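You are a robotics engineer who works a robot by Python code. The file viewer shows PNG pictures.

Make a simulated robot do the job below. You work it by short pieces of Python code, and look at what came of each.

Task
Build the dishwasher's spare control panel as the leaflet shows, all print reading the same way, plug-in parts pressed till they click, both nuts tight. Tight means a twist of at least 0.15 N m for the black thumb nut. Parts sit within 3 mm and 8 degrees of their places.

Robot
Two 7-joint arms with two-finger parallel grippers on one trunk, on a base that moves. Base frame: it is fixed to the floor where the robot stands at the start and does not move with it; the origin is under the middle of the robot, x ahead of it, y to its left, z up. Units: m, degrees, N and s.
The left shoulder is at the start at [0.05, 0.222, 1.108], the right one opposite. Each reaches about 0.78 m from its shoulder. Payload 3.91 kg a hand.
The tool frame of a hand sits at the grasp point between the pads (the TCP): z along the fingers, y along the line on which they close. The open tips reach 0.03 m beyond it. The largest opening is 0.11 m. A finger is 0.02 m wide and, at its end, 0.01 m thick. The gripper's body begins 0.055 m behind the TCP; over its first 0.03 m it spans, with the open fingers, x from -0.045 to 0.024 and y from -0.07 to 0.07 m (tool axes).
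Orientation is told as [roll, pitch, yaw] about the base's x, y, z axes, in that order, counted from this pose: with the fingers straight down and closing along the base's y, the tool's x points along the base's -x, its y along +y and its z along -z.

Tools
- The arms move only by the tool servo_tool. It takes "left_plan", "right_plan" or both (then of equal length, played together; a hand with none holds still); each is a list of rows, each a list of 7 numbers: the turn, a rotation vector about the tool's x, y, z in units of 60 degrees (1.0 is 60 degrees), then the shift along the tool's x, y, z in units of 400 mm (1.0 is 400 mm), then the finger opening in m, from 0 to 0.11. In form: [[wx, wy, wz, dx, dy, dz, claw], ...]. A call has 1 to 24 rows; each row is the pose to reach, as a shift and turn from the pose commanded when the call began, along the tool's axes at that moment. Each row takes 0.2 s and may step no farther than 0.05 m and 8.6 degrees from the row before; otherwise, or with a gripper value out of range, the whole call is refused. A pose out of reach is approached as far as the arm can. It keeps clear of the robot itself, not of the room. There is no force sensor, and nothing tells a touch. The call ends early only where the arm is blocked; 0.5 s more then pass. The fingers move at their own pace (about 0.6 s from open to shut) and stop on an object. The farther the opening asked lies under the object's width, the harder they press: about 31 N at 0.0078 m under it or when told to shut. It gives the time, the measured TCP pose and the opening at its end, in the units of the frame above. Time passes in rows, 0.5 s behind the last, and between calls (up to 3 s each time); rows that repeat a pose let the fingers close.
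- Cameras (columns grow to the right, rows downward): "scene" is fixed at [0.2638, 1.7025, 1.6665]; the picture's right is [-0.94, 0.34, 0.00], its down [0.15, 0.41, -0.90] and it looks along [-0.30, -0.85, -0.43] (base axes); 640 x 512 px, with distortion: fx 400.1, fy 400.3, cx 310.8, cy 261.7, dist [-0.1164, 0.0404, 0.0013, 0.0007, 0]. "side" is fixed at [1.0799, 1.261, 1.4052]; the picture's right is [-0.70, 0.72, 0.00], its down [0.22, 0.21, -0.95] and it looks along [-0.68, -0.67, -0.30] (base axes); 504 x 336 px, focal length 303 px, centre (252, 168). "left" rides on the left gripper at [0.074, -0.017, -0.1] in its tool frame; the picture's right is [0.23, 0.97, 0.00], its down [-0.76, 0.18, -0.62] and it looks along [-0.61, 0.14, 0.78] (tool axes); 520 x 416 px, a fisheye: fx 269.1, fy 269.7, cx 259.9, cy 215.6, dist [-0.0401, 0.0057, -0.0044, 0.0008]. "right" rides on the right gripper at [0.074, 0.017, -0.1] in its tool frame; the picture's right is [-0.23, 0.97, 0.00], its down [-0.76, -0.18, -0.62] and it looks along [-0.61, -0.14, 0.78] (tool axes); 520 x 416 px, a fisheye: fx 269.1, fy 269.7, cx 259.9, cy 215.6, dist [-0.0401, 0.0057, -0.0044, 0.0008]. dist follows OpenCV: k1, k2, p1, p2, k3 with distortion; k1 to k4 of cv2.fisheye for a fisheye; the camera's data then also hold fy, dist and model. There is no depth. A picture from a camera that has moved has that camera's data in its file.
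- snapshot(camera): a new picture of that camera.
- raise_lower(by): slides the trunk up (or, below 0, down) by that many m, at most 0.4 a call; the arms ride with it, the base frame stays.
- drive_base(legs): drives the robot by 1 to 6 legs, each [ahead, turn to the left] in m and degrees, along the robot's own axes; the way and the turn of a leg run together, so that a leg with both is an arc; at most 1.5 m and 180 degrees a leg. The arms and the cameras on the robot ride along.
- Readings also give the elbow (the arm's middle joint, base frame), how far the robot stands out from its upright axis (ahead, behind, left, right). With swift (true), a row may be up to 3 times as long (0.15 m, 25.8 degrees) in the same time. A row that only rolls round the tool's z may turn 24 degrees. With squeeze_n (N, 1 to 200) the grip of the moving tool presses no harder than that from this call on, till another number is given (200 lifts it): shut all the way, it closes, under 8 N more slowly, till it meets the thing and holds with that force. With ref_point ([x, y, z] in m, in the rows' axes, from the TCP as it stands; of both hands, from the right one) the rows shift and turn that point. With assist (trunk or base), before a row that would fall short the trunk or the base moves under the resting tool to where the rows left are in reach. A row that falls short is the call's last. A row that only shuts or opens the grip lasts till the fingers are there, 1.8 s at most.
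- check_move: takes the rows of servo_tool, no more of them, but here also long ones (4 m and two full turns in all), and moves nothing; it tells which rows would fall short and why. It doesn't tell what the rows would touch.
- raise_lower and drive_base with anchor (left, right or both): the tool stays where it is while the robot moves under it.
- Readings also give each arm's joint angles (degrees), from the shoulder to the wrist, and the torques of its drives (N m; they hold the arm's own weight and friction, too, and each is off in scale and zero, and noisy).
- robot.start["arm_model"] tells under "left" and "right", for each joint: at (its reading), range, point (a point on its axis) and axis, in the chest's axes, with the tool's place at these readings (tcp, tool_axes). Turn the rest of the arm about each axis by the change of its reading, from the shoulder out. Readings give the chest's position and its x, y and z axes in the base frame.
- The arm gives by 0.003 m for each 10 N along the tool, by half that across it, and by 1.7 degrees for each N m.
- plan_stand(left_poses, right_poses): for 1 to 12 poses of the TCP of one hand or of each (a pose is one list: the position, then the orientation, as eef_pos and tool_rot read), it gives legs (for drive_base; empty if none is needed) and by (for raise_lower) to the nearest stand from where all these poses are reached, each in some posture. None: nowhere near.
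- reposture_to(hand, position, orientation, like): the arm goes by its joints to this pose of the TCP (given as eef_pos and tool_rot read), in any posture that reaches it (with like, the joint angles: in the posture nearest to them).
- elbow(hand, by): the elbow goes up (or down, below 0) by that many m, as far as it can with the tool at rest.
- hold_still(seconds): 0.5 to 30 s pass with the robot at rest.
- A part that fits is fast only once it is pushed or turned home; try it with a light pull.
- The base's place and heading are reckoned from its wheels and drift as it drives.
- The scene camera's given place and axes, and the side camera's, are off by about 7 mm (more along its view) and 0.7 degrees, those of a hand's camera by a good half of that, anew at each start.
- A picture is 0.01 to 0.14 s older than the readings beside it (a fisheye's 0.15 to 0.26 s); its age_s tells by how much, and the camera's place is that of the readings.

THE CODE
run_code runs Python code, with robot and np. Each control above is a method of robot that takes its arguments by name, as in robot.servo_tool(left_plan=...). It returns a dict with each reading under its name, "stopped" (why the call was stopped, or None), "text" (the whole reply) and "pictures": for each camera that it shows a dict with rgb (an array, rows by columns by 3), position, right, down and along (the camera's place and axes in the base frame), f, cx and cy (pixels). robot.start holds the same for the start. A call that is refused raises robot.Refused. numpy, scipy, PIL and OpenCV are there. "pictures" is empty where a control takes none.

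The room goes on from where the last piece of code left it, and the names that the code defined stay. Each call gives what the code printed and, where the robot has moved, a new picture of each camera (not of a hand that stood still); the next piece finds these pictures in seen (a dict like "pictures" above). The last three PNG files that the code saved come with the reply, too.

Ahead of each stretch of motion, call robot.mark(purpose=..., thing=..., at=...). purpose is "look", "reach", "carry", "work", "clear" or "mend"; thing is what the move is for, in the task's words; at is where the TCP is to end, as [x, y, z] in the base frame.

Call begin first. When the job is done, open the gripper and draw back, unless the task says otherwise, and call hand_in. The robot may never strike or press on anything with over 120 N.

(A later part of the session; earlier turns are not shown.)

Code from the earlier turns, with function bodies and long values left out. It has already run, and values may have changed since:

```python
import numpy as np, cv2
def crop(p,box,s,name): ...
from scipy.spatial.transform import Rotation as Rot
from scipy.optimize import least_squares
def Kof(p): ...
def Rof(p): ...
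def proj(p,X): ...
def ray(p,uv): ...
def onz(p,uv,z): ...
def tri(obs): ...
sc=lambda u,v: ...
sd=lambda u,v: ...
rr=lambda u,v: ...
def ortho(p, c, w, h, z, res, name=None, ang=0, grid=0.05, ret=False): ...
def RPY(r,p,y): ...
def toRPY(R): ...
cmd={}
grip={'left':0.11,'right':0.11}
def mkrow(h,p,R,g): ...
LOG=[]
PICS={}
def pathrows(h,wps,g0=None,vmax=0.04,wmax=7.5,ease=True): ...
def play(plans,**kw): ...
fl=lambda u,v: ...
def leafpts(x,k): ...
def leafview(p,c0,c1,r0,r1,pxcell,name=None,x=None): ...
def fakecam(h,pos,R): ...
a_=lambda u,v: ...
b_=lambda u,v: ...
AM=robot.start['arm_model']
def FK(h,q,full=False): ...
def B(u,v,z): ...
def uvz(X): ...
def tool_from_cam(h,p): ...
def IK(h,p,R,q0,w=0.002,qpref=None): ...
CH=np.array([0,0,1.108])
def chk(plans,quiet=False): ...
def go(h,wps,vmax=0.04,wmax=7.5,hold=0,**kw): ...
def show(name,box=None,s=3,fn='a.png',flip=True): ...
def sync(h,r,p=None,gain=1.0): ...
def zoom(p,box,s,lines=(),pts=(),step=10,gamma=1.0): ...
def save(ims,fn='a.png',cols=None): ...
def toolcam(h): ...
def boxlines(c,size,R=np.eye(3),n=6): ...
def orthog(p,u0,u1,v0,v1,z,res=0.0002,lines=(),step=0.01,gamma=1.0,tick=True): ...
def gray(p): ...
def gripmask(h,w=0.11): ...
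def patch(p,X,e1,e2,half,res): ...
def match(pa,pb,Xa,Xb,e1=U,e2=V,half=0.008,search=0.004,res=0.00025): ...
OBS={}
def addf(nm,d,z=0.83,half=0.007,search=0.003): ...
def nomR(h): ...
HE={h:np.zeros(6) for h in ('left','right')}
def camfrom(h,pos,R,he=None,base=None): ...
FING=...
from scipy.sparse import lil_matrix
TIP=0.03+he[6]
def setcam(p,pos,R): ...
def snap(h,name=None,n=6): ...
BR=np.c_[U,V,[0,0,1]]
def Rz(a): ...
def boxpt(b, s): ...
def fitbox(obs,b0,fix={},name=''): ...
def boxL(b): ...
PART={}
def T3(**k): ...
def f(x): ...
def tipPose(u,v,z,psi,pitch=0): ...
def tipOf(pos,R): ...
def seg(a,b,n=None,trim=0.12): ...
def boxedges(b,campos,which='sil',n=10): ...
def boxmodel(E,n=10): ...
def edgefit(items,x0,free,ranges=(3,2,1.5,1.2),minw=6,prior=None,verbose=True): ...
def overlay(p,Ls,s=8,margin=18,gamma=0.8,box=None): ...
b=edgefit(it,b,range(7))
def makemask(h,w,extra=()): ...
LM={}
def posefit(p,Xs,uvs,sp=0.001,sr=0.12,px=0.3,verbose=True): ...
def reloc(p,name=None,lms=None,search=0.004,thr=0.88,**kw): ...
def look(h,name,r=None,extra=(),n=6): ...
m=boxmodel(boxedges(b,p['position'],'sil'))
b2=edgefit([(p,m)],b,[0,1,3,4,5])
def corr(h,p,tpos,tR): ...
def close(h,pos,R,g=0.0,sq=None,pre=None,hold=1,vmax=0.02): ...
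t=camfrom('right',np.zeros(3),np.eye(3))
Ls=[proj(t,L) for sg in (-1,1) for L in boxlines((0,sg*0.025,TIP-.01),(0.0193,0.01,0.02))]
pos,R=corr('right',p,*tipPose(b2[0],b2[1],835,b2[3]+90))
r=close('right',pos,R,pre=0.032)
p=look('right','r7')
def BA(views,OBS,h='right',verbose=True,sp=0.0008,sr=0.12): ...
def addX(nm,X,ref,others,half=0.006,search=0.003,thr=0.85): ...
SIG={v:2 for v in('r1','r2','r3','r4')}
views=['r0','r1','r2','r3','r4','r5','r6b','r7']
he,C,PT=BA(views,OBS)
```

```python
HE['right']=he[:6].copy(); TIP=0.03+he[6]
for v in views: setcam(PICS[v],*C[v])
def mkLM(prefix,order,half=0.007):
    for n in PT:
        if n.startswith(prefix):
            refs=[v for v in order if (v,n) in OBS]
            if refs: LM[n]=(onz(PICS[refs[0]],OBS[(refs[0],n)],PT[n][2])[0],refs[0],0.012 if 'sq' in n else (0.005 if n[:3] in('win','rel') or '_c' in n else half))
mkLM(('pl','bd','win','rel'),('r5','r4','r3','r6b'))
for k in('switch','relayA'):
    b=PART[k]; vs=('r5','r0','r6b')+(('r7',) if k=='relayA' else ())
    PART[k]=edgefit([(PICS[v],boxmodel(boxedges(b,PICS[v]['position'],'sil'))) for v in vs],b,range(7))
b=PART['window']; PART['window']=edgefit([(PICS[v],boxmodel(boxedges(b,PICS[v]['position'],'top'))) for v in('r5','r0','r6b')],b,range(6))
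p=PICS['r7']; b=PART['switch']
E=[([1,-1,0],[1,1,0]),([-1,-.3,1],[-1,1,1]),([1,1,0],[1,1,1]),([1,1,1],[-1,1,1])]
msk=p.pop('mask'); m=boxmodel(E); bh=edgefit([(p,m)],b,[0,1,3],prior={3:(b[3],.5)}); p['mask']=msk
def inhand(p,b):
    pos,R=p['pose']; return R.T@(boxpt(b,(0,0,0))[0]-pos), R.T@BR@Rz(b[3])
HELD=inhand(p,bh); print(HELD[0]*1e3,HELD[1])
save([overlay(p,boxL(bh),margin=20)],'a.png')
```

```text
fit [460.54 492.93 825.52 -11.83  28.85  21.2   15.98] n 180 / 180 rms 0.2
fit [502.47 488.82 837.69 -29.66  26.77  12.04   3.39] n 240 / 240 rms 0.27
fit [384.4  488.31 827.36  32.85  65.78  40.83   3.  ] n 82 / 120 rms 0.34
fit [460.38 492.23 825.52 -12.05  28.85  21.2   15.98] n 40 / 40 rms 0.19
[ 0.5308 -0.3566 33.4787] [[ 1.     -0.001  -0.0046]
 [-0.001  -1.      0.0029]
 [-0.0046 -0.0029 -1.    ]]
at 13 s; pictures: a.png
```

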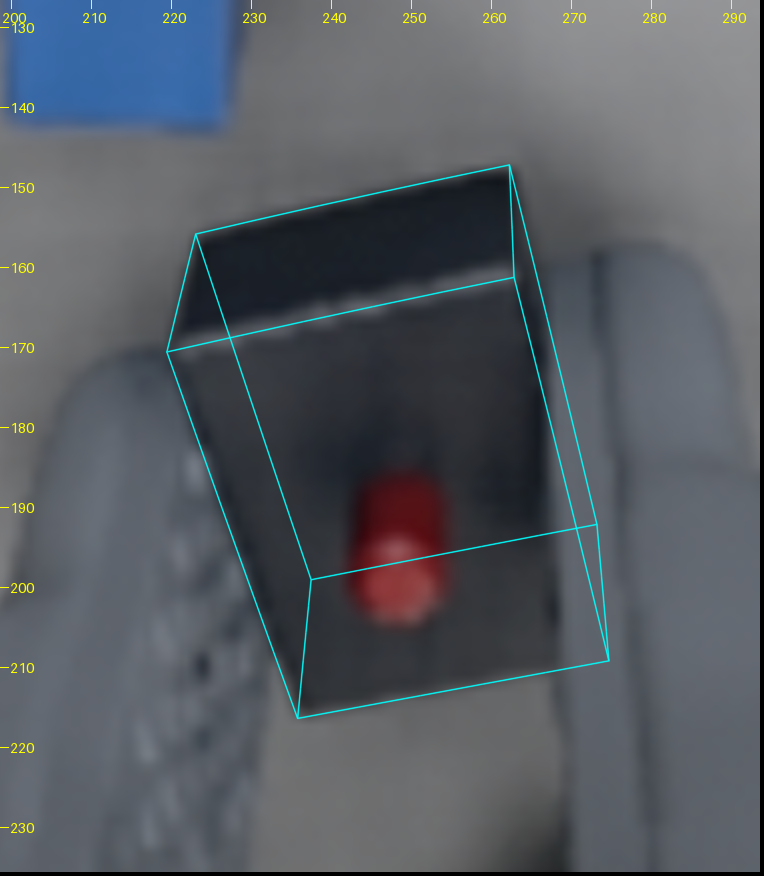

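```python
def emu(stand,u,v,z,psi,pitch=0):
    u0,v0,th,up=stand; pos,R=tipPose(u,v,z,psi,pitch); Q=Rz(-(th-20))
    return Q@(pos-B(u0/1e3,v0/1e3,0))-[0,0,up],Q@R
def testlist(stand,L):
    for nm,u,v,z,psi in L:
        pos,R=emu(stand,u,v,z,psi); mid=emu(stand,150,560,930,psi/2)
        rows=[(cmd['right'][0]+[0,0,.08],cmd['right'][1],0.02),(mid[0],mid[1],0.02),(pos+[0,0,.06],R,.02),(pos,R,.02)]
        t=robot.check_move(right_plan=[mkrow('right',*q) for q in rows])['text']
        w=pos+[0,0,.19]-np.array([.05,-.222,1.108])
        print(nm,'r %.3f az %.0f'%(np.linalg.norm(w),np.degrees(np.arctan2(-w[1],w[0]))),t[:170])
LA=[('board',291,748,830,90),('boardP',-145,583,845,90),('relA',502,489,833,61),('relB',100,762,833,0),('relP',-212,598,852,90),('buz',281,692,832,0),('disp',545,675,833,60),('dispP',-75,585,852,90),('ring',545,515,829,0),
 ('capN',95,440,836,0),('btnL',-130,595,855,0),('btnR',-18,574,855,0),('round',105,665,836,0),('panel',340,580,829,90),('panelP',-190,582,870,90),('strip',235,465,828,90),('stripP',-245,580,875,90),('window',384,488,828,123),('nutN',264,652,829,0),('studR',17,588,877,0)]
LB=[('pocket',-363,578,843,90),('nutF',484,791,829,0),('studL',-400,575,877,45),('round',105,665,836,45)]
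testlist((4,175,18,.04),LA); testlist((4,175,52,.04),LB)
```

```text
board r 0.476 az 29 every row is in reach
boardP r 0.460 az -32 right hand would fall short: row 3, 4 (row 3: joint 1, 2 at its end (1 is at the shoulder); short by 0.144 m and 22.0 degrees; another posture of the arm reaches the last
relA r 0.374 az 75 every row is in reach
relB r 0.491 az 6 right hand would fall short: row 4 (row 4: joint 1, 2 at its end (1 is at the shoulder); short by 0.051 m and 0.0 degrees; another posture of the arm reaches the last pos
relP r 0.519 az -35 right hand would fall short: row 3, 4 (row 3: joint 1, 2 at its end (1 is at the shoulder); short by 0.209 m and 26.0 degrees; another posture of the arm reaches the last
buz r 0.421 az 29 every row is in reach
disp r 0.525 az 60 every row is in reach
dispP r 0.410 az -25 right hand would fall short: row 3, 4 (row 3: joint 1, 2 at its end (1 is at the shoulder); short by 0.075 m and 15.0 degrees; another posture of the arm reaches the last
ring r 0.424 az 75 every row is in reach
capN r 0.205 az -17 right hand would fall short: row 3, 4 (row 3: joint 4 at its end (1 is at the shoulder); short by 0.062 m and 0.0 degrees; the last pose is in reach with the trunk moved 
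btnL r 0.455 az -29 right hand would fall short: row 3, 4 (row 3: joint 1, 2 at its end (1 is at the shoulder); short by 0.13 m and 0.0 degrees; another posture of the arm reaches the last p
btnR r 0.365 az -20 right hand would fall short: row 3, 4 (row 3: joint 1, 2 at its end (1 is at the shoulder); short by 0.019 m and 0.0 degrees; another posture of the arm reaches the last 
round r 0.397 az 4 every row is in reach
panel r 0.337 az 44 every row is in reach
panelP r 0.490 az -35 right hand would fall short: row 3, 4 (row 3: the arm would meet the other arm; short by 0.187 m and 25.0 degrees; the last pose is in reach with the trunk moved by 0.05 
strip r 0.205 az 29 right hand would fall short: row 3, 4 (row 3: joint 4 at its end (1 is at the shoulder); short by 0.062 m and 21.0 degrees; the last pose is in reach with the trunk moved
stripP r 0.533 az -39 right hand would fall short: row 3, 4 (row 3: the arm would meet the other arm; short by 0.241 m and 28.0 degrees; the last pose is in reach with the trunk moved by 0.05 
window r 0.288 az 61 every row is in reach
nutN r 0.380 az 28 every row is in reach
studR r 0.353 az -14 every row is in reach
pocket r 0.512 az -15 right hand would fall short: row 2, 3, 4 (row 2: joint 4, 6 at its end (1 is at the shoulder); short by 0.035 m and 8.0 degrees; another posture of the arm reaches the la
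nutF r 0.570 az 95 right hand would fall short: row 2 (row 2: joint 4, 6 at its end (1 is at the shoulder); short by 0.035 m and 13.0 degrees; another posture of the arm reaches the last po
studL r 0.540 az -17 right hand would fall short: row 2, 3, 4 (row 2: joint 4, 6 at its end (1 is at the shoulder); short by 0.035 m and 11.0 degrees; another posture of the arm reaches the l
round r 0.299 az 53 right hand would fall short: row 2 (row 2: joint 4, 6 at its end (1 is at the shoulder); short by 0.035 m and 11.0 degrees; another posture of the arm reaches the last po
at 13 s; pictures: scene, side
```

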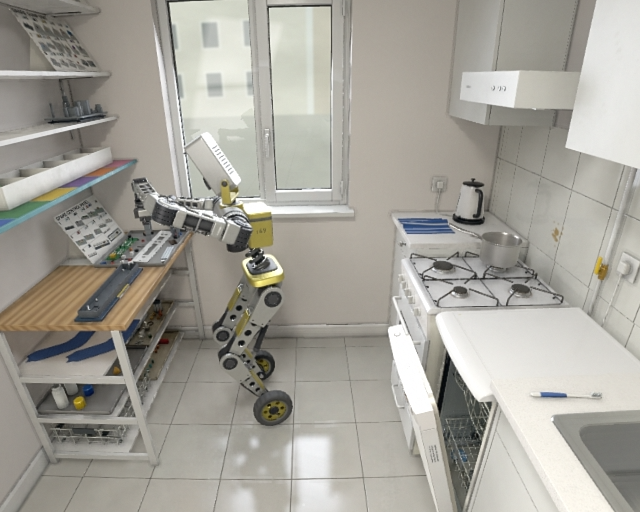

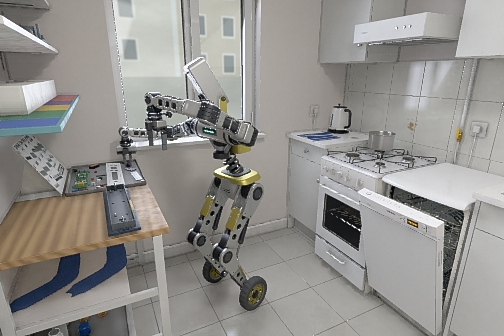

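```python
for j4 in(100,120,130,144):
    pts=FK('right',[0,0,0,j4,0,0,0],True)[2]; print(j4,np.linalg.norm(pts[5]-pts[1]))
q0,_=IK('right',cmd['right'][0]+[0,0,.09]-CH,cmd['right'][1],np.array(LOG[-1][1]['right_joint angles']),w=.01); print(q0.round(0))
def ikel(h,pos,R,dz,q0):
    lo,hi=np.array(AM[h]['range']).T
    def f(q):
        pp,RR,pts,_=FK(h,q,True); return np.r_[(pp-pos)*1000,Rot.from_matrix(RR@R.T).as_rotvec()*300,(pts[3][2]-dz)*100]
    s=least_squares(f,q0,bounds=(lo,hi)); return s.x,np.linalg.norm(s.fun)
for pos,yaw in (((0.40,-0.30,0.96),45),((0.42,-0.25,0.96),40)):
  for dz in(-0.03,0,0.04):
    q,e=ikel('right',np.array(pos)-CH,RPY(0,0,yaw),dz,np.array([85,55,85,100,85,-100,0.]))
    path=[FK('right',q0+(q-q0)*t,True) for t in np.linspace(0,1,21)]
    T=np.array([uvz(a[0]+CH) for a in path]);E=np.array([uvz(a[2][3]+CH) for a in path]); tilt=max(np.degrees(np.arccos(-a[1][2,2])) for a in path)
    print(pos,dz,q.round(0),round(e,2),'tcp min',T.min(0),'max',T.max(0),'tilt',round(tilt),'elbow',E.min(0),E.max(0))
```

```text
100 0.4071645796860258
120 0.3275834017250572
130 0.28390606954678865
144 0.21922566613408015
[ -16.   75.   39.   85.   73. -111.  -73.]
code35:14: RuntimeWarning: invalid value encountered in arccos
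  T=np.array([uvz(a[0]+CH) for a in path]);E=np.array([uvz(a[2][3]+CH) for a in path]); tilt=max(np.degrees(np.arccos(-a[1][2,2])) for a in path)
(0.4, -0.3, 0.96) -0.03 [  74.   65.  -63.  112.   89. -105.    0.] 0.0 tcp min [0.1451 0.4785 0.9301] max [0.4618 0.5188 0.96  ] tilt 7 elbow [0.39   0.2203 1.0244] [0.4663 0.3438 1.078 ]
(0.4, -0.3, 0.96) 0 [ 89.  67. -80. 112.  93. -98.   0.] 0.0 tcp min [0.1451 0.4785 0.9318] max [0.4618 0.526  0.96  ] tilt 7 elbow [0.3954 0.2203 1.0299] [0.4663 0.341  1.108 ]
(0.4, -0.3, 0.96) 0.04 [ 109.   66. -105.  112.   98.  -90.   -1.] 0.0 tcp min [0.1433 0.4785 0.9303] max [0.4618 0.5341 0.96  ] tilt 9 elbow [0.3963 0.2203 1.0314] [0.4663 0.3384 1.148 ]
(0.42, -0.25, 0.96) -0.03 [  78.   55.  -67.  109.   88. -105.   12.] 0.0 tcp min [0.0913 0.4802 0.9139] max [0.4618 0.5217 0.96  ] tilt 10 elbow [0.3499 0.2203 1.0077] [0.4663 0.3742 1.078 ]
(0.42, -0.25, 0.96) 0 [ 89.  57. -81. 109.  92. -98.  12.] 0.0 tcp min [0.0913 0.4802 0.9161] max [0.4618 0.5278 0.96  ] tilt 11 elbow [0.3557 0.2203 1.0144] [0.4663 0.3722 1.108 ]
(0.42, -0.25, 0.96) 0.04 [104.  57. -99. 109.  98. -90.  11.] 0.0 tcp min [0.0898 0.4802 0.9162] max [0.4618 0.5345 0.96  ] tilt 13 elbow [0.3572 0.2203 1.0182] [0.4663 0.3682 1.148 ]
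at 13 s; pictures: none, as the robot has not moved
```

```python
robot.mark(purpose='carry',thing='switch',at=list(tipPose(-363,578,843,90)[0]))
rowsL=pathrows('left',[((0.33,0.38,1.08),RPY(0,-10,-55),0.11)],vmax=0.045)
rowsR=pathrows('right',[(cmd['right'][0]+[0,0,0.10],cmd['right'][1],0.0)],vmax=0.025)
assert chk({'left':rowsL,'right':rowsR})
r=play({'left':rowsL,'right':rowsR})
pos=np.array([0.42,-0.25,0.97]); R=RPY(0,0,40)
q,e=ikel('right',pos-CH,R,0.01,np.array([89,57,-81,109,92,-98,12.])); print(q,e)
q0=np.array(r['right_joint angles']); path=[FK('right',q0+(q-q0)*t,True) for t in np.linspace(0,1,21)]
T=np.array([uvz(a[0]+CH) for a in path]); print(q0,T.min(0),T.max(0)); assert T[:,2].min()>0.915 and T[:,0].max()<0.5
r=robot.reposture_to(hand='right',position=list(pos),orientation=[0,0,40],like=list(q)); cmd['right']=[pos,R]
print(r['text'])
p=look('right','r8',r)
```

```text
CHECK: left hand would fall short: row 8, 9, 10 (row 8: joint 6, 7 at its end (1 is at the shoulder); short by 0.013 m and 2.0 degrees; another posture of the arm reaches the last pose; with assist the robot looks for a place from which the rows are in reach)
Traceback (most recent call last):
  File "code36", line 5, in <module>
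    assert chk({'left':rowsL,'right':rowsR})
           ~~~^^^^^^^^^^^^^^^^^^^^^^^^^^^^^^
AssertionError
at 13 s; pictures: scene, side
```

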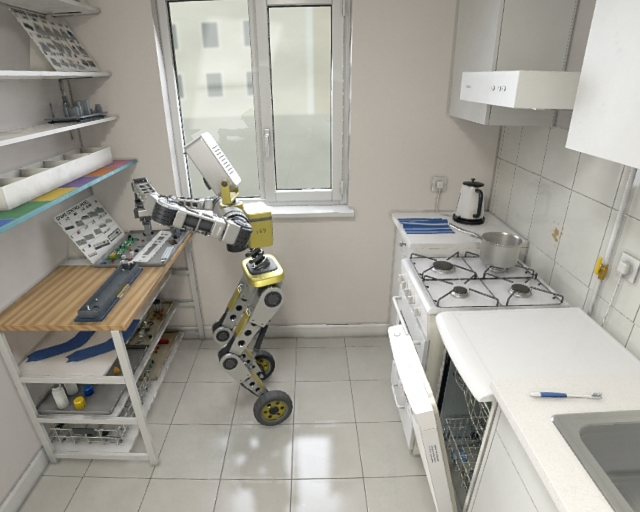

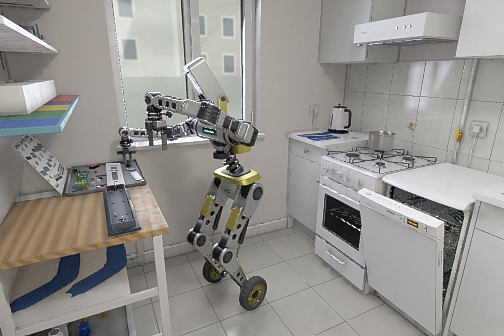

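```python
rowsR=pathrows('right',[(cmd['right'][0]+[0,0,0.10],cmd['right'][1],0.0)],vmax=0.025)
for yaw in(-35,-25,-15,0):
    rowsL=pathrows('left',[((0.36,0.38,1.04),RPY(0,0,yaw),0.11)],vmax=0.045)
    if chk({'left':rowsL,'right':rowsR}): break
else: raise RuntimeError
print(yaw)
r=play({'left':rowsL,'right':rowsR})
pos=np.array([0.42,-0.25,0.97]); R=RPY(0,0,40)
q,e=ikel('right',pos-CH,R,0.01,np.array([89,57,-81,109,92,-98,12.])); print(q,e)
q0=np.array(r['right_joint angles']); path=[FK('right',q0+(q-q0)*t,True) for t in np.linspace(0,1,21)]
T=np.array([uvz(a[0]+CH) for a in path]); print(q0,T.min(0),T.max(0)); assert T[:,2].min()>0.915 and T[:,0].max()<0.5
r=robot.reposture_to(hand='right',position=list(pos),orientation=[0,0,40],like=list(q)); cmd['right']=[pos,R]
print(r['text'])
p=look('right','r8',r)
```

```text
CHECK: left hand would fall short: row 9, 10 (row 9: joint 6, 7 at its end (1 is at the shoulder); short by 0.008 m and 1.0 degrees; another posture of the arm reaches the last pose; with assist the robot looks for a place from which the rows are in reach)
-25
left t 15.5 cmd [0.36 0.38 1.04] [  0.   0. -25.] err mm [-3.6  0.4 -2.6] rot [-0.2, 0.1, -25.2] w 0.1101
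right t 15.5 cmd [ 0.3052 -0.6026  0.9597] [-0.  -0.2 58. ] err mm [ 0.3 -1.4 -0.1] rot [0.3, -0.4, 57.9] w 0.0211
[ 92.445   57.1147 -83.0524 108.4959  94.1432 -98.1106  11.7493] 2.7678710964248047e-13
[ -16.3   76.8   39.9   84.1   74.4 -111.2  -73. ] [0.0913 0.4802 0.9234] [0.4625 0.5282 0.97  ]
t: 19.7
left_eef_pos: [0.3568, 0.3803, 1.037]
left_tool_rot: [-0.1, 0.1, -25.2]
left_grip_width: 0.1101
left_joint angles: [111.4, 79.9, -90.9, 111.0, -78.8, 107.5, -172.3]
left_joint torques: [5.95, -3.01, 6.23, -0.3, -0.07, 0.04, -0.16]
left_elbow: [0.1186, 0.5118, 1.1375]
right_eef_pos: [0.4212, -0.2507, 0.9692]
right_tool_rot: [-0.2, 0.1, 39.9]
right_grip_width: 0.0211
right_joint angles: [88.8, 56.9, -79.2, 108.8, 92.4, -99.6, 12.1]
right_joint torques: [11.3, 0.48, 5.31, -0.44, -0.06, 0.03, 0.04]
right_elbow: [0.2282, -0.4604, 1.1096]
trunk travel left (down, up): [-0.35, 0.132]
robot x, y, heading: [0.0026, 0.0047, -0.2]
stands out: [0.474, 0.293, 0.572, 0.527]
chest position: [-0.0006, -0.0001, 1.1114]
chest axes: [[1.0, 0.0, 0.0], [0.0, 1.0, 0.0], [0.0, 0.0, 1.0]]
r8 read tip [ 90.86 480.36 941.68] [-0.22  0.08 39.92] cmd tip [ 91.27 480.18 941.98] w 0.0211
at 20 s; pictures: scene, right, left, side
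```

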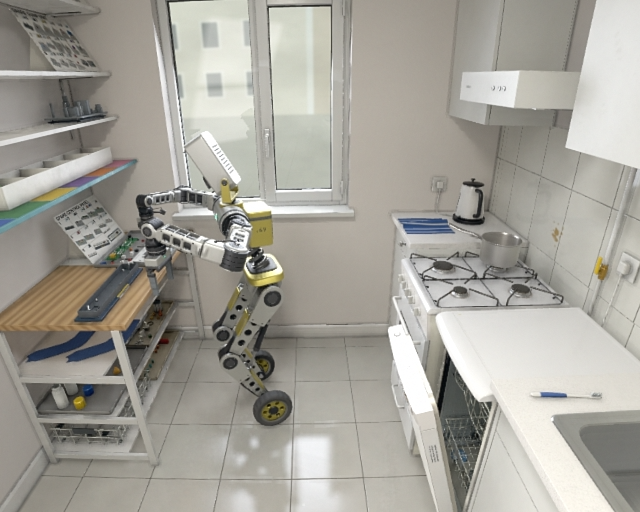

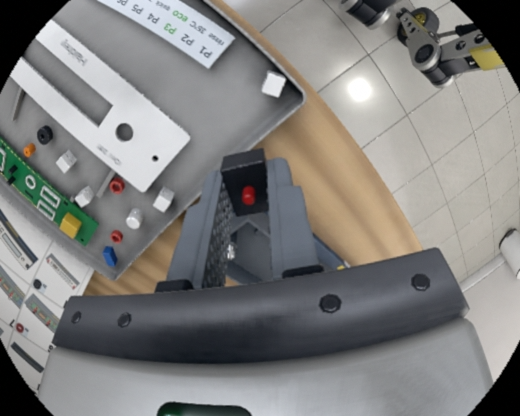

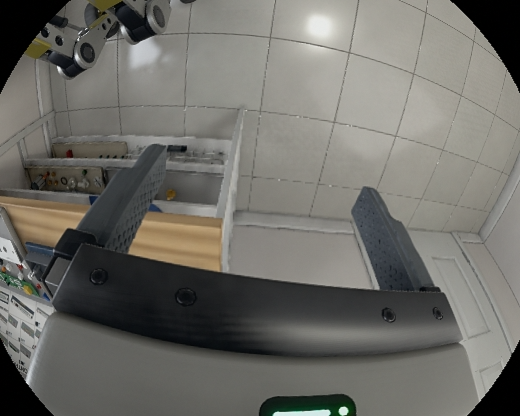

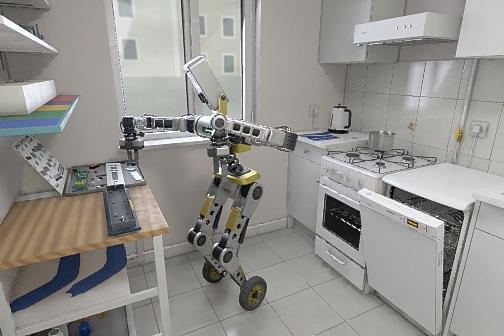

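```python
def testtrip(stand,trips):
    for nm,a,b_ in trips:
        pa,Ra=emu(stand,*a); pb,Rb=emu(stand,*b_); ha=pa.copy();hb=pb.copy(); ha[2]=hb[2]=0.935-stand[3]
        rows=[(ha,Ra,.02),(pa,Ra,.02),(ha,Ra,.02),(hb,Rb,.02),(pb,Rb,.02)]
        t=robot.check_move(right_plan=[mkrow('right',*q) for q in rows])['text']
        print(nm,t[:200])
TR=[('board',(291,748,830,90),(-145,583,845,90)),('relA',(502,489,833,61),(-212,598,852,90)),('relB',(100,762,833,20),(-212,570,852,90)),('buz',(281,692,832,0),(-170,575,852,0)),('disp',(545,675,833,60),(-75,585,852,90)),('ring',(545,515,829,-60),(-130,595,850,0))]
testtrip((4,155,18,0),TR)
TR2=[('capN',(95,440,836,0),(-130,595,855,0)),('panel',(340,580,829,90),(-190,582,870,90)),('strip',(250,465,828,90),(-230,580,875,90)),('window',(384,488,828,123),(-75,585,875,90)),('nutN',(264,652,829,0),(17,588,877,0))]
testtrip((4,155,18,.12),TR2)
testtrip((4,155,52,0),[('pocket',(-363,578,843,90),(-400,575,877,45)),('nutF',(484,791,829,0),(-400,575,877,45))])
show('r8',(0,0,330,300),4)
```

```text
board every row is in reach
relA every row is in reach
relB every row is in reach
buz every row is in reach
disp every row is in reach
ring every row is in reach
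capN every row is in reach
panel every row is in reach
strip every row is in reach
window every row is in reach
nutN every row is in reach
pocket every row is in reach
nutF every row is in reach
at 20 s; pictures: scene, side, a.png
```

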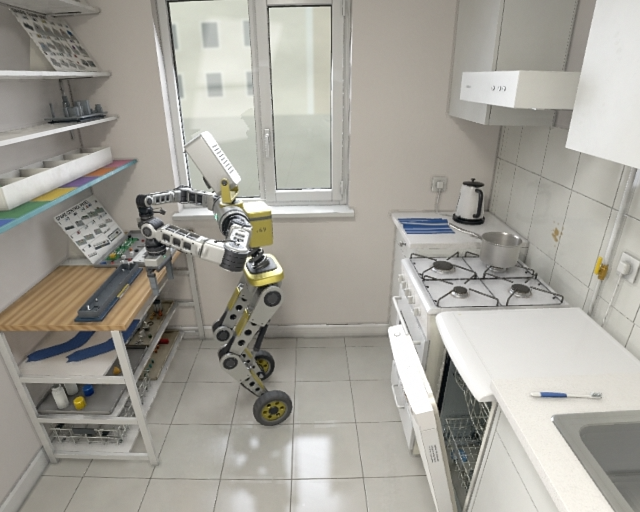

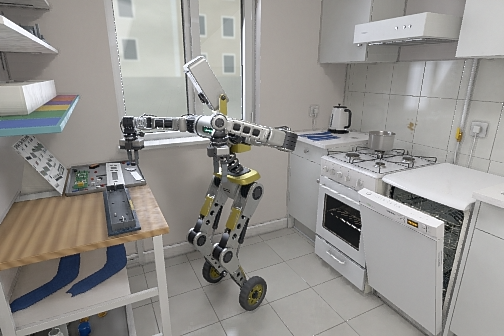

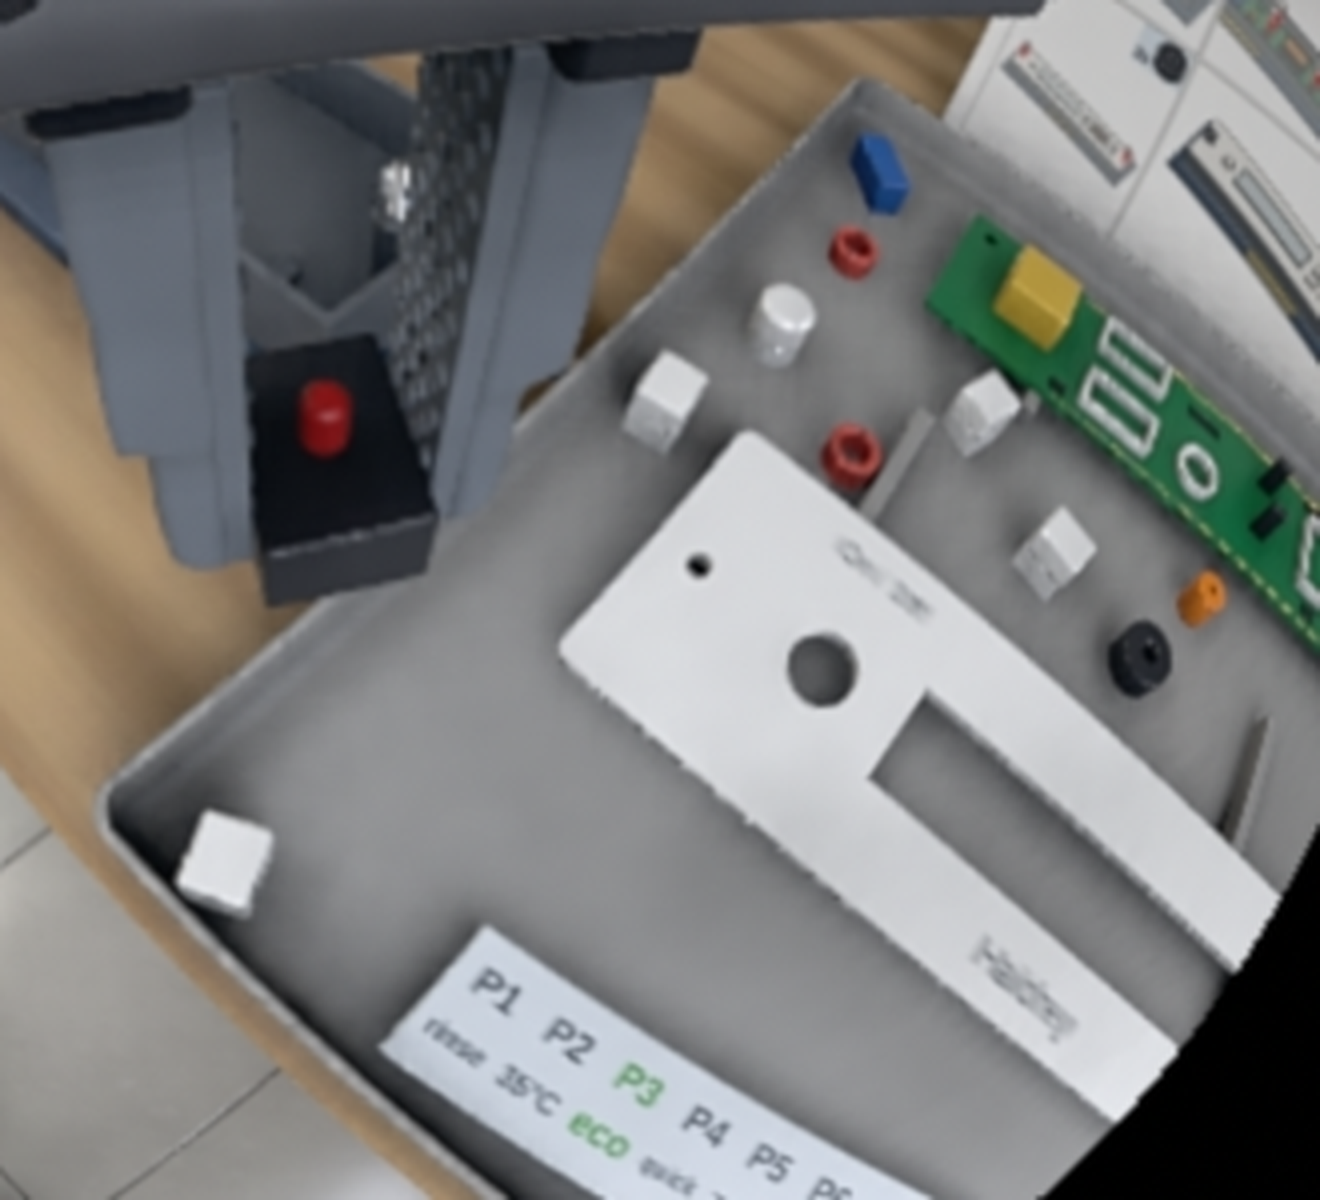

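```python
G=[np.eye(3),np.zeros(3)]   # reading frame -> map frame
def toMap(pos,R): return G[0]@np.array(pos)+G[1],G[0]@R
def toRead(pos): return G[0].T@(np.array(pos)-G[1])
def snap(h,name=None,n=6):
    p=dict(robot.snapshot(camera=h)['pictures'][h]); acc=p['rgb'].astype(float)
    for i in range(n-1): acc+=robot.snapshot(camera=h)['pictures'][h]['rgb']
    p['rgb']=(acc/n+.5).astype(np.uint8); p['hand']=h
    p['cmd']=(cmd[h][0].copy(),cmd[h][1].copy()); p['raw']={k:np.array(p[k]) for k in ('position','right','down','along')}
    p['tool']=toMap(*tool_from_cam(h,p['raw'])); setcam(p,*p['tool']); p['w']=grip[h]
    if name: PICS[name]=p
    return p
LAST={}
def look(h,name,r=None,extra=(),n=6):
    p=snap(h,name,n); r=r or LOG[-1][1]
    p['w']=r[h+'_grip_width']; p['mask']=makemask(h,p['w'],extra); p['rd']={k:v for k,v in r.items() if k!='pictures'}
    e=toMap(r[h+'_eef_pos'],RPY(*r[h+'_tool_rot']))
    p['read']=((p['tool'][0]+e[0])/2,Rot.from_matrix([p['tool'][1],e[1]]).mean().as_matrix())
    setcam(p,*p['read']); print(name,'read tip',tipOf(*p['read']).round(2),(toRPY(p['read'][1])+[0,0,20]).round(2),'cmd tip',tipOf(*cmd[h]).round(2),'w',p['w'])
    return p
def play(plans,**kw):
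    n=max(len(v) for v in plans.values())
    plans={h:v+[v[-1]]*(n-len(v)) for h,v in plans.items()}
    for i in range(0,n,24):
        args={h+'_plan':[mkrow(h,*q) for q in v[i:i+24]] for h,v in plans.items()}
        r=robot.servo_tool(**args,**kw)
        for h,v in plans.items():
            q=v[i:i+24][-1]; cmd[h]=[q[0].copy(),q[1].copy()]; grip[h]=q[2]
        LOG.append(({h:(cmd[h][0].copy(),cmd[h][1].copy()) for h in cmd},{k:v for k,v in r.items() if k!='pictures'}))
        for h in plans:
            e=toMap(r[h+'_eef_pos'],RPY(*r[h+'_tool_rot']))
            print(h,'t',r['t'],'err uvz',(tipOf(*e)-tipOf(*cmd[h])).round(1),'w',r[h+'_grip_width'],'q',r[h+'_joint angles'],'tq',r[h+'_joint torques'])
        if r['stopped'] or 'out of reach' in r['text']:
            print('STOPPED/SHORT',r['stopped'],r['text'])
            for h in plans: cmd[h]=list(toMap(r[h+'_eef_pos'],RPY(*r[h+'_tool_rot'])))
            raise RuntimeError('move ended early')
    return r
def resync(r):
    LOG.append(({},{k:v for k,v in r.items() if k!='pictures'}))
    for h in cmd: cmd[h]=list(toMap(r[h+'_eef_pos'],RPY(*r[h+'_tool_rot'])))
    b=toMap(list(r['robot x, y, heading'][:2])+[0],np.eye(3))[0]
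    print('t',r['t'],'stopped',r['stopped'],'base',r['robot x, y, heading'],uvz(b),'chest',r['chest position'],r['chest axes'])
def mark(purpose,thing,u,v,z): robot.mark(purpose=purpose,thing=thing,at=[round(float(a),4) for a in toRead(tipPose(u,v,z,0)[0])])
r=robot.drive_base(legs=[[0,-21.5],[0.155,0],[0,53.5]]); resync(r); print(r['text'])
p=look('right','r9',r)
show('r9',(60,0,520,300),3)
```

```text
t 24.7 stopped None base [0.1403, -0.053, 30.7] [0.0018 0.15   0.    ] chest [0.1433, -0.0552, 1.111] [[0.8573, 0.5148, 0.0], [-0.5148, 0.8573, 0.0001], [0.0001, -0.0001, 1.0]]
t: 24.7
left_eef_pos: [0.2542, 0.4549, 1.036]
left_tool_rot: [-0.1, 0.1, 6.0]
left_grip_width: 0.1101
left_joint angles: [111.2, 79.8, -90.8, 110.9, -78.8, 107.4, -172.3]
left_joint torques: [6.23, -3.91, 6.33, -0.8, -0.03, 0.18, -0.15]
left_elbow: [-0.0198, 0.4444, 1.1347]
right_eef_pos: [0.6319, -0.0538, 0.9699]
right_tool_rot: [-0.2, 0.1, 70.9]
right_grip_width: 0.0211
right_joint angles: [88.7, 56.9, -79.0, 108.7, 92.4, -99.8, 12.0]
right_joint torques: [11.14, 0.41, 5.22, -0.69, -0.02, -0.03, 0.04]
right_elbow: [0.5786, -0.3318, 1.108]
trunk travel left (down, up): [-0.353, 0.129]
robot x, y, heading: [0.1403, -0.053, 30.7]
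stands out: [0.474, 0.293, 0.572, 0.527]
chest position: [0.1433, -0.0552, 1.111]
chest axes: [[0.8573, 0.5148, 0.0], [-0.5148, 0.8573, 0.0001], [0.0001, -0.0001, 1.0]]
r9 read tip [-165.78  612.1   941.73] [-0.2   0.15 90.88] cmd tip [-165.52  612.29  941.88] w 0.0211
at 25 s; pictures: scene, right, left, side, a.png
```

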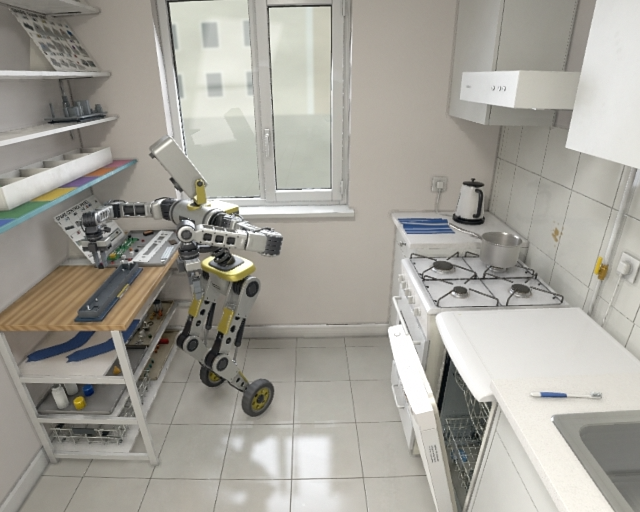

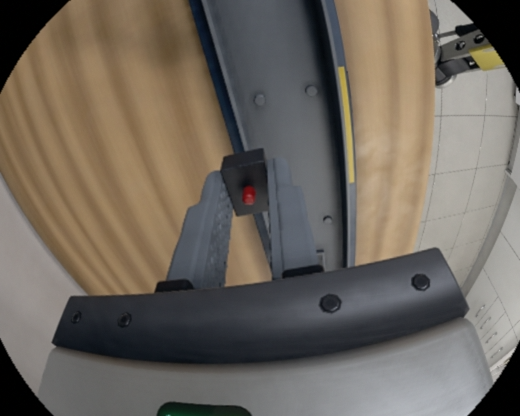

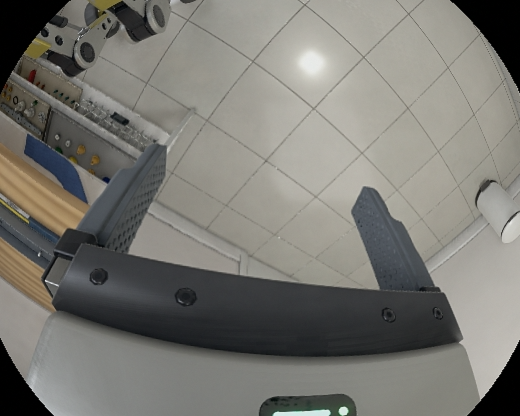

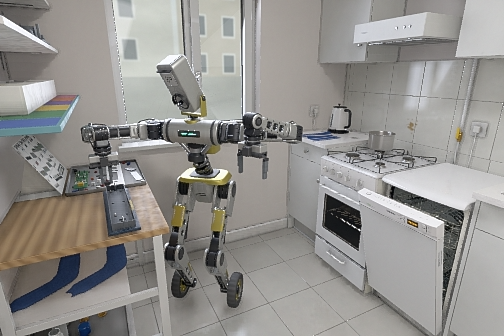

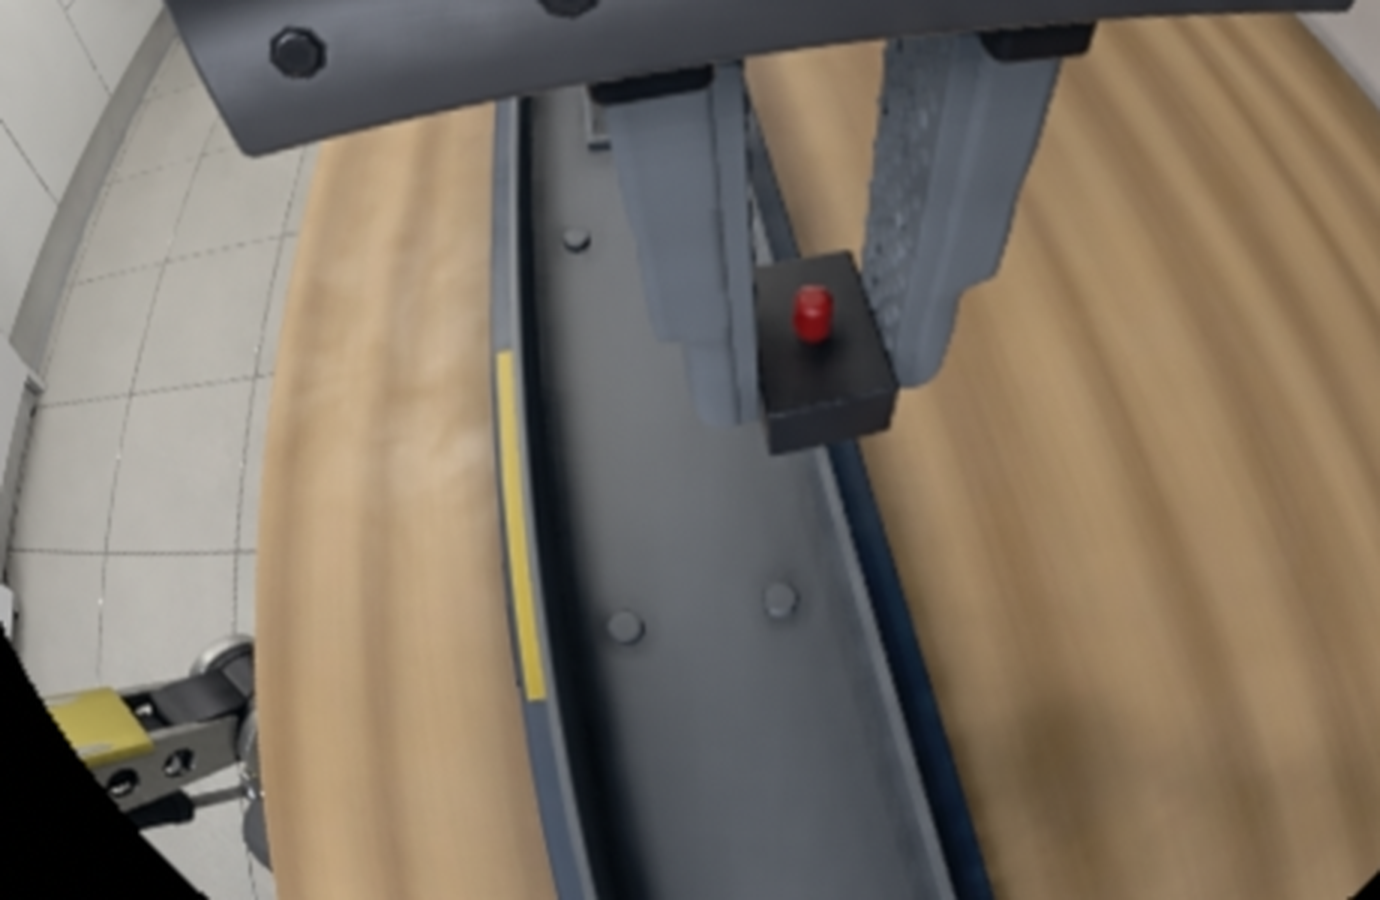

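```python
def to(u,v,z,psi,g=None,via=(),pitch=0,hold=2,h='right',**kw):
    g=grip[h] if g is None else g
    wps=[(*tipPose(*w[:4]),w[4] if len(w)>4 else g) for w in via]+[(*tipPose(u,v,z,psi,pitch),g)]
    return go(h,wps,hold=hold,**kw)
def heldpts(HELD,b):
    return [np.vstack(boxlines(HELD[0]+HELD[1]@[0,0,b[6]/2e3],np.array(b[4:7])/1e3+.002,HELD[1]))]
ex=heldpts(HELD,PART['switch'])
mark('carry','switch',-363,578,843)
r=to(-300,585,925,91.5); p=look('right','r10',extra=ex)
r=to(-361,578,895,91.5); p=look('right','r11',extra=ex)
save([zoom('r10',(170,0,400,290),3.5,gamma=.65,step=20),zoom('r11',(170,0,400,290),3.5,gamma=.65,step=20)],'a.png')
```

```text
right t 26.3 err uvz [ 0.9 -1.5 -0. ] w 0.0211 q [87.8, 31.0, -80.7, 83.6, 87.1, -97.8, 11.9] tq [14.45, -0.44, 5.16, -0.52, -0.15, 0.11, 0.02]
r10 read tip [-299.53  583.47  925.21] [-0.1   0.   91.43] cmd tip [-300.  585.  925.] w 0.0211
right t 27.4 err uvz [ 0.9 -3.2  1.8] w 0.0211 q [86.5, 18.6, -83.5, 66.3, 84.7, -93.5, 6.9] tq [15.91, 0.1, 5.1, 0.19, -0.06, 0.08, 0.03]
r11 read tip [-359.37  575.86  896.69] [-0.12 -0.03 91.44] cmd tip [-361.  578.  895.] w 0.0211
at 27 s; pictures: scene, right, side, a.png
```

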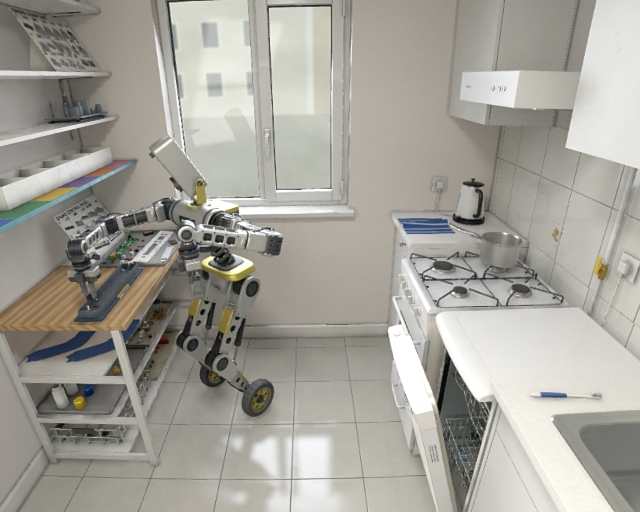

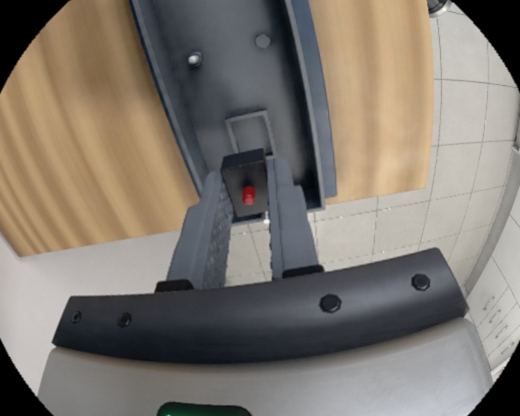

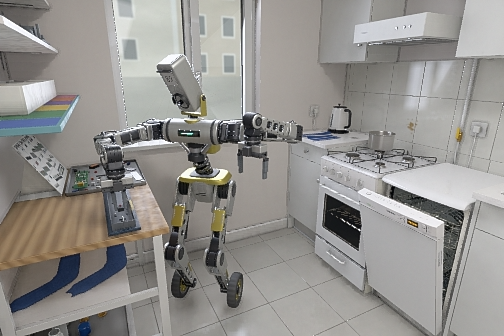

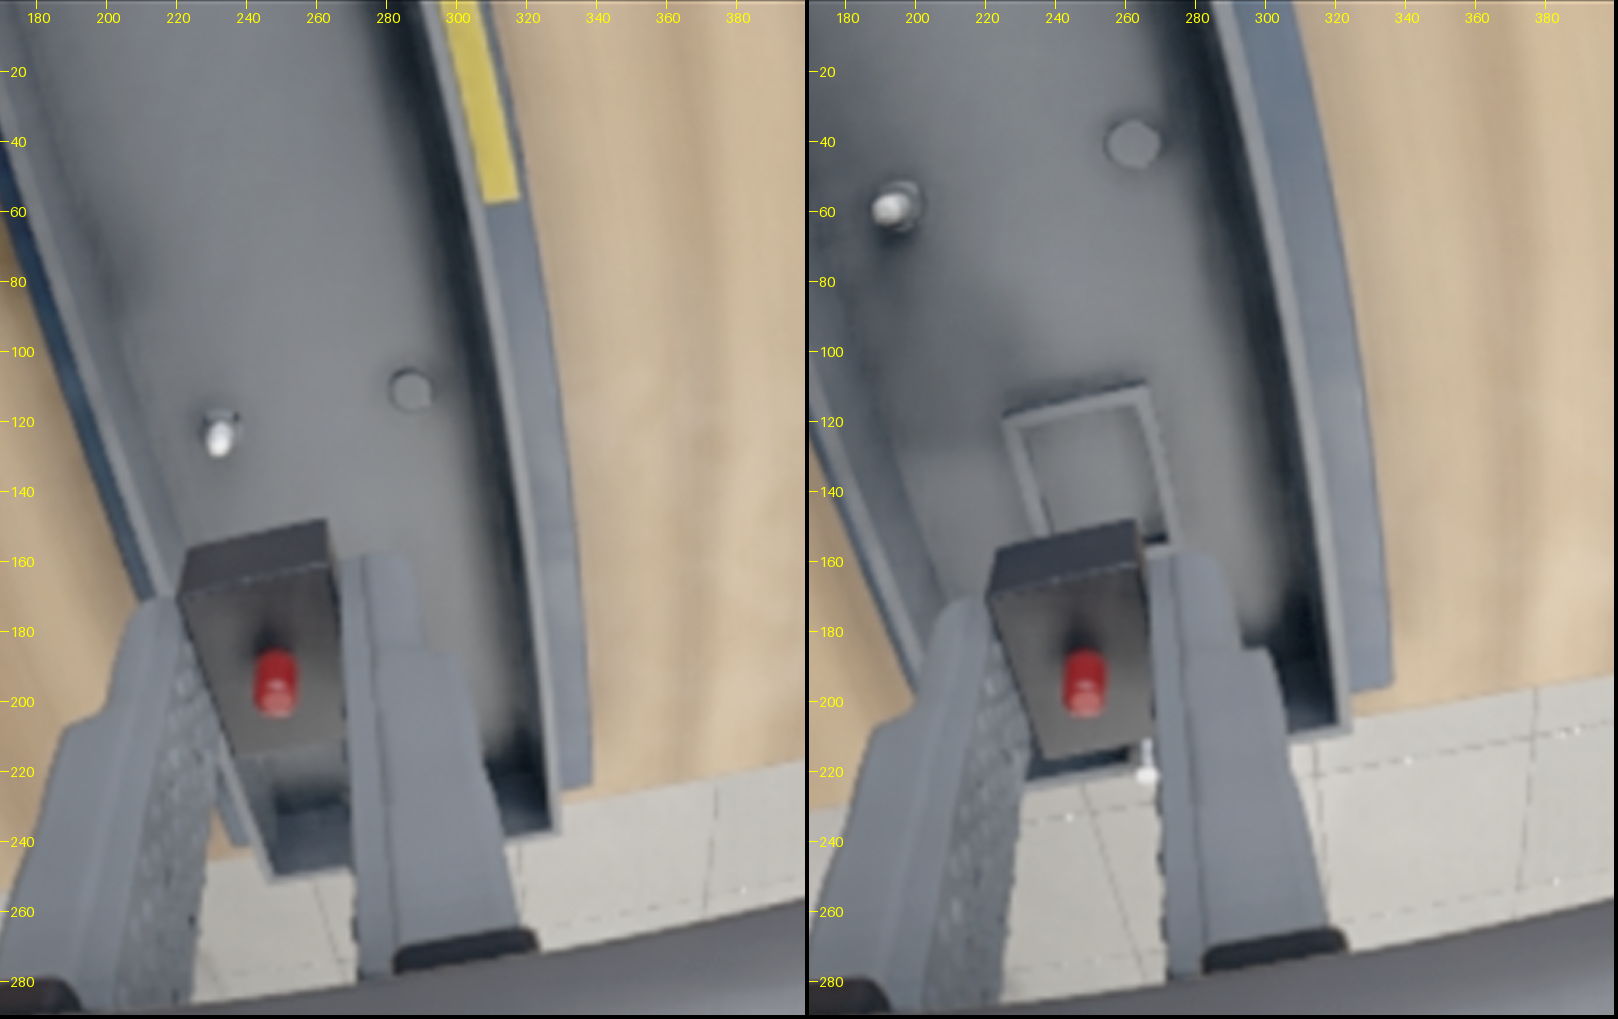

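```python
def TT(**k):
    X,e=tri([(PICS[v],uv) for v,uv in k.items()]); print((uvz(X)*1e3).round(1),e); return X
TT(r9=(327.5,219.7),r10=(287,111.3),r11=(262.2,40.7))
TT(r10=(329.8,238),r11=(324.5,209))
TT(r10=(232.3,126.5),r11=(192.3,59.3))
TT(r9=(353.3,182.3),r10=(318,56.5))
save([orthog(n,-0.43,-0.09,0.52,0.65,0.838,0.00025,step=.01,gamma=.7) for n in('r9','r10','r11')],'a.png',cols=1)
save([zoom('r11',(210,95,300,175),12,gamma=.8)],'b.png')
```

```text
[-291.5  555.1  839.8] [array([ 0.9, -0. ]), array([-1.3, -0.5]), array([-0. ,  0.7])]
[-413.6  531.6  863.4] [array([-0.4,  0.1]), array([ 0.5, -0.1])]
[-291.9  597.7  853.5] [array([-0.4,  0.3]), array([ 0.6, -0.3])]
[-251.1  523.3  834.2] [array([ 1. , -0.2]), array([-1.4,  0.3])]
at 27 s; pictures: a.png, b.png
```

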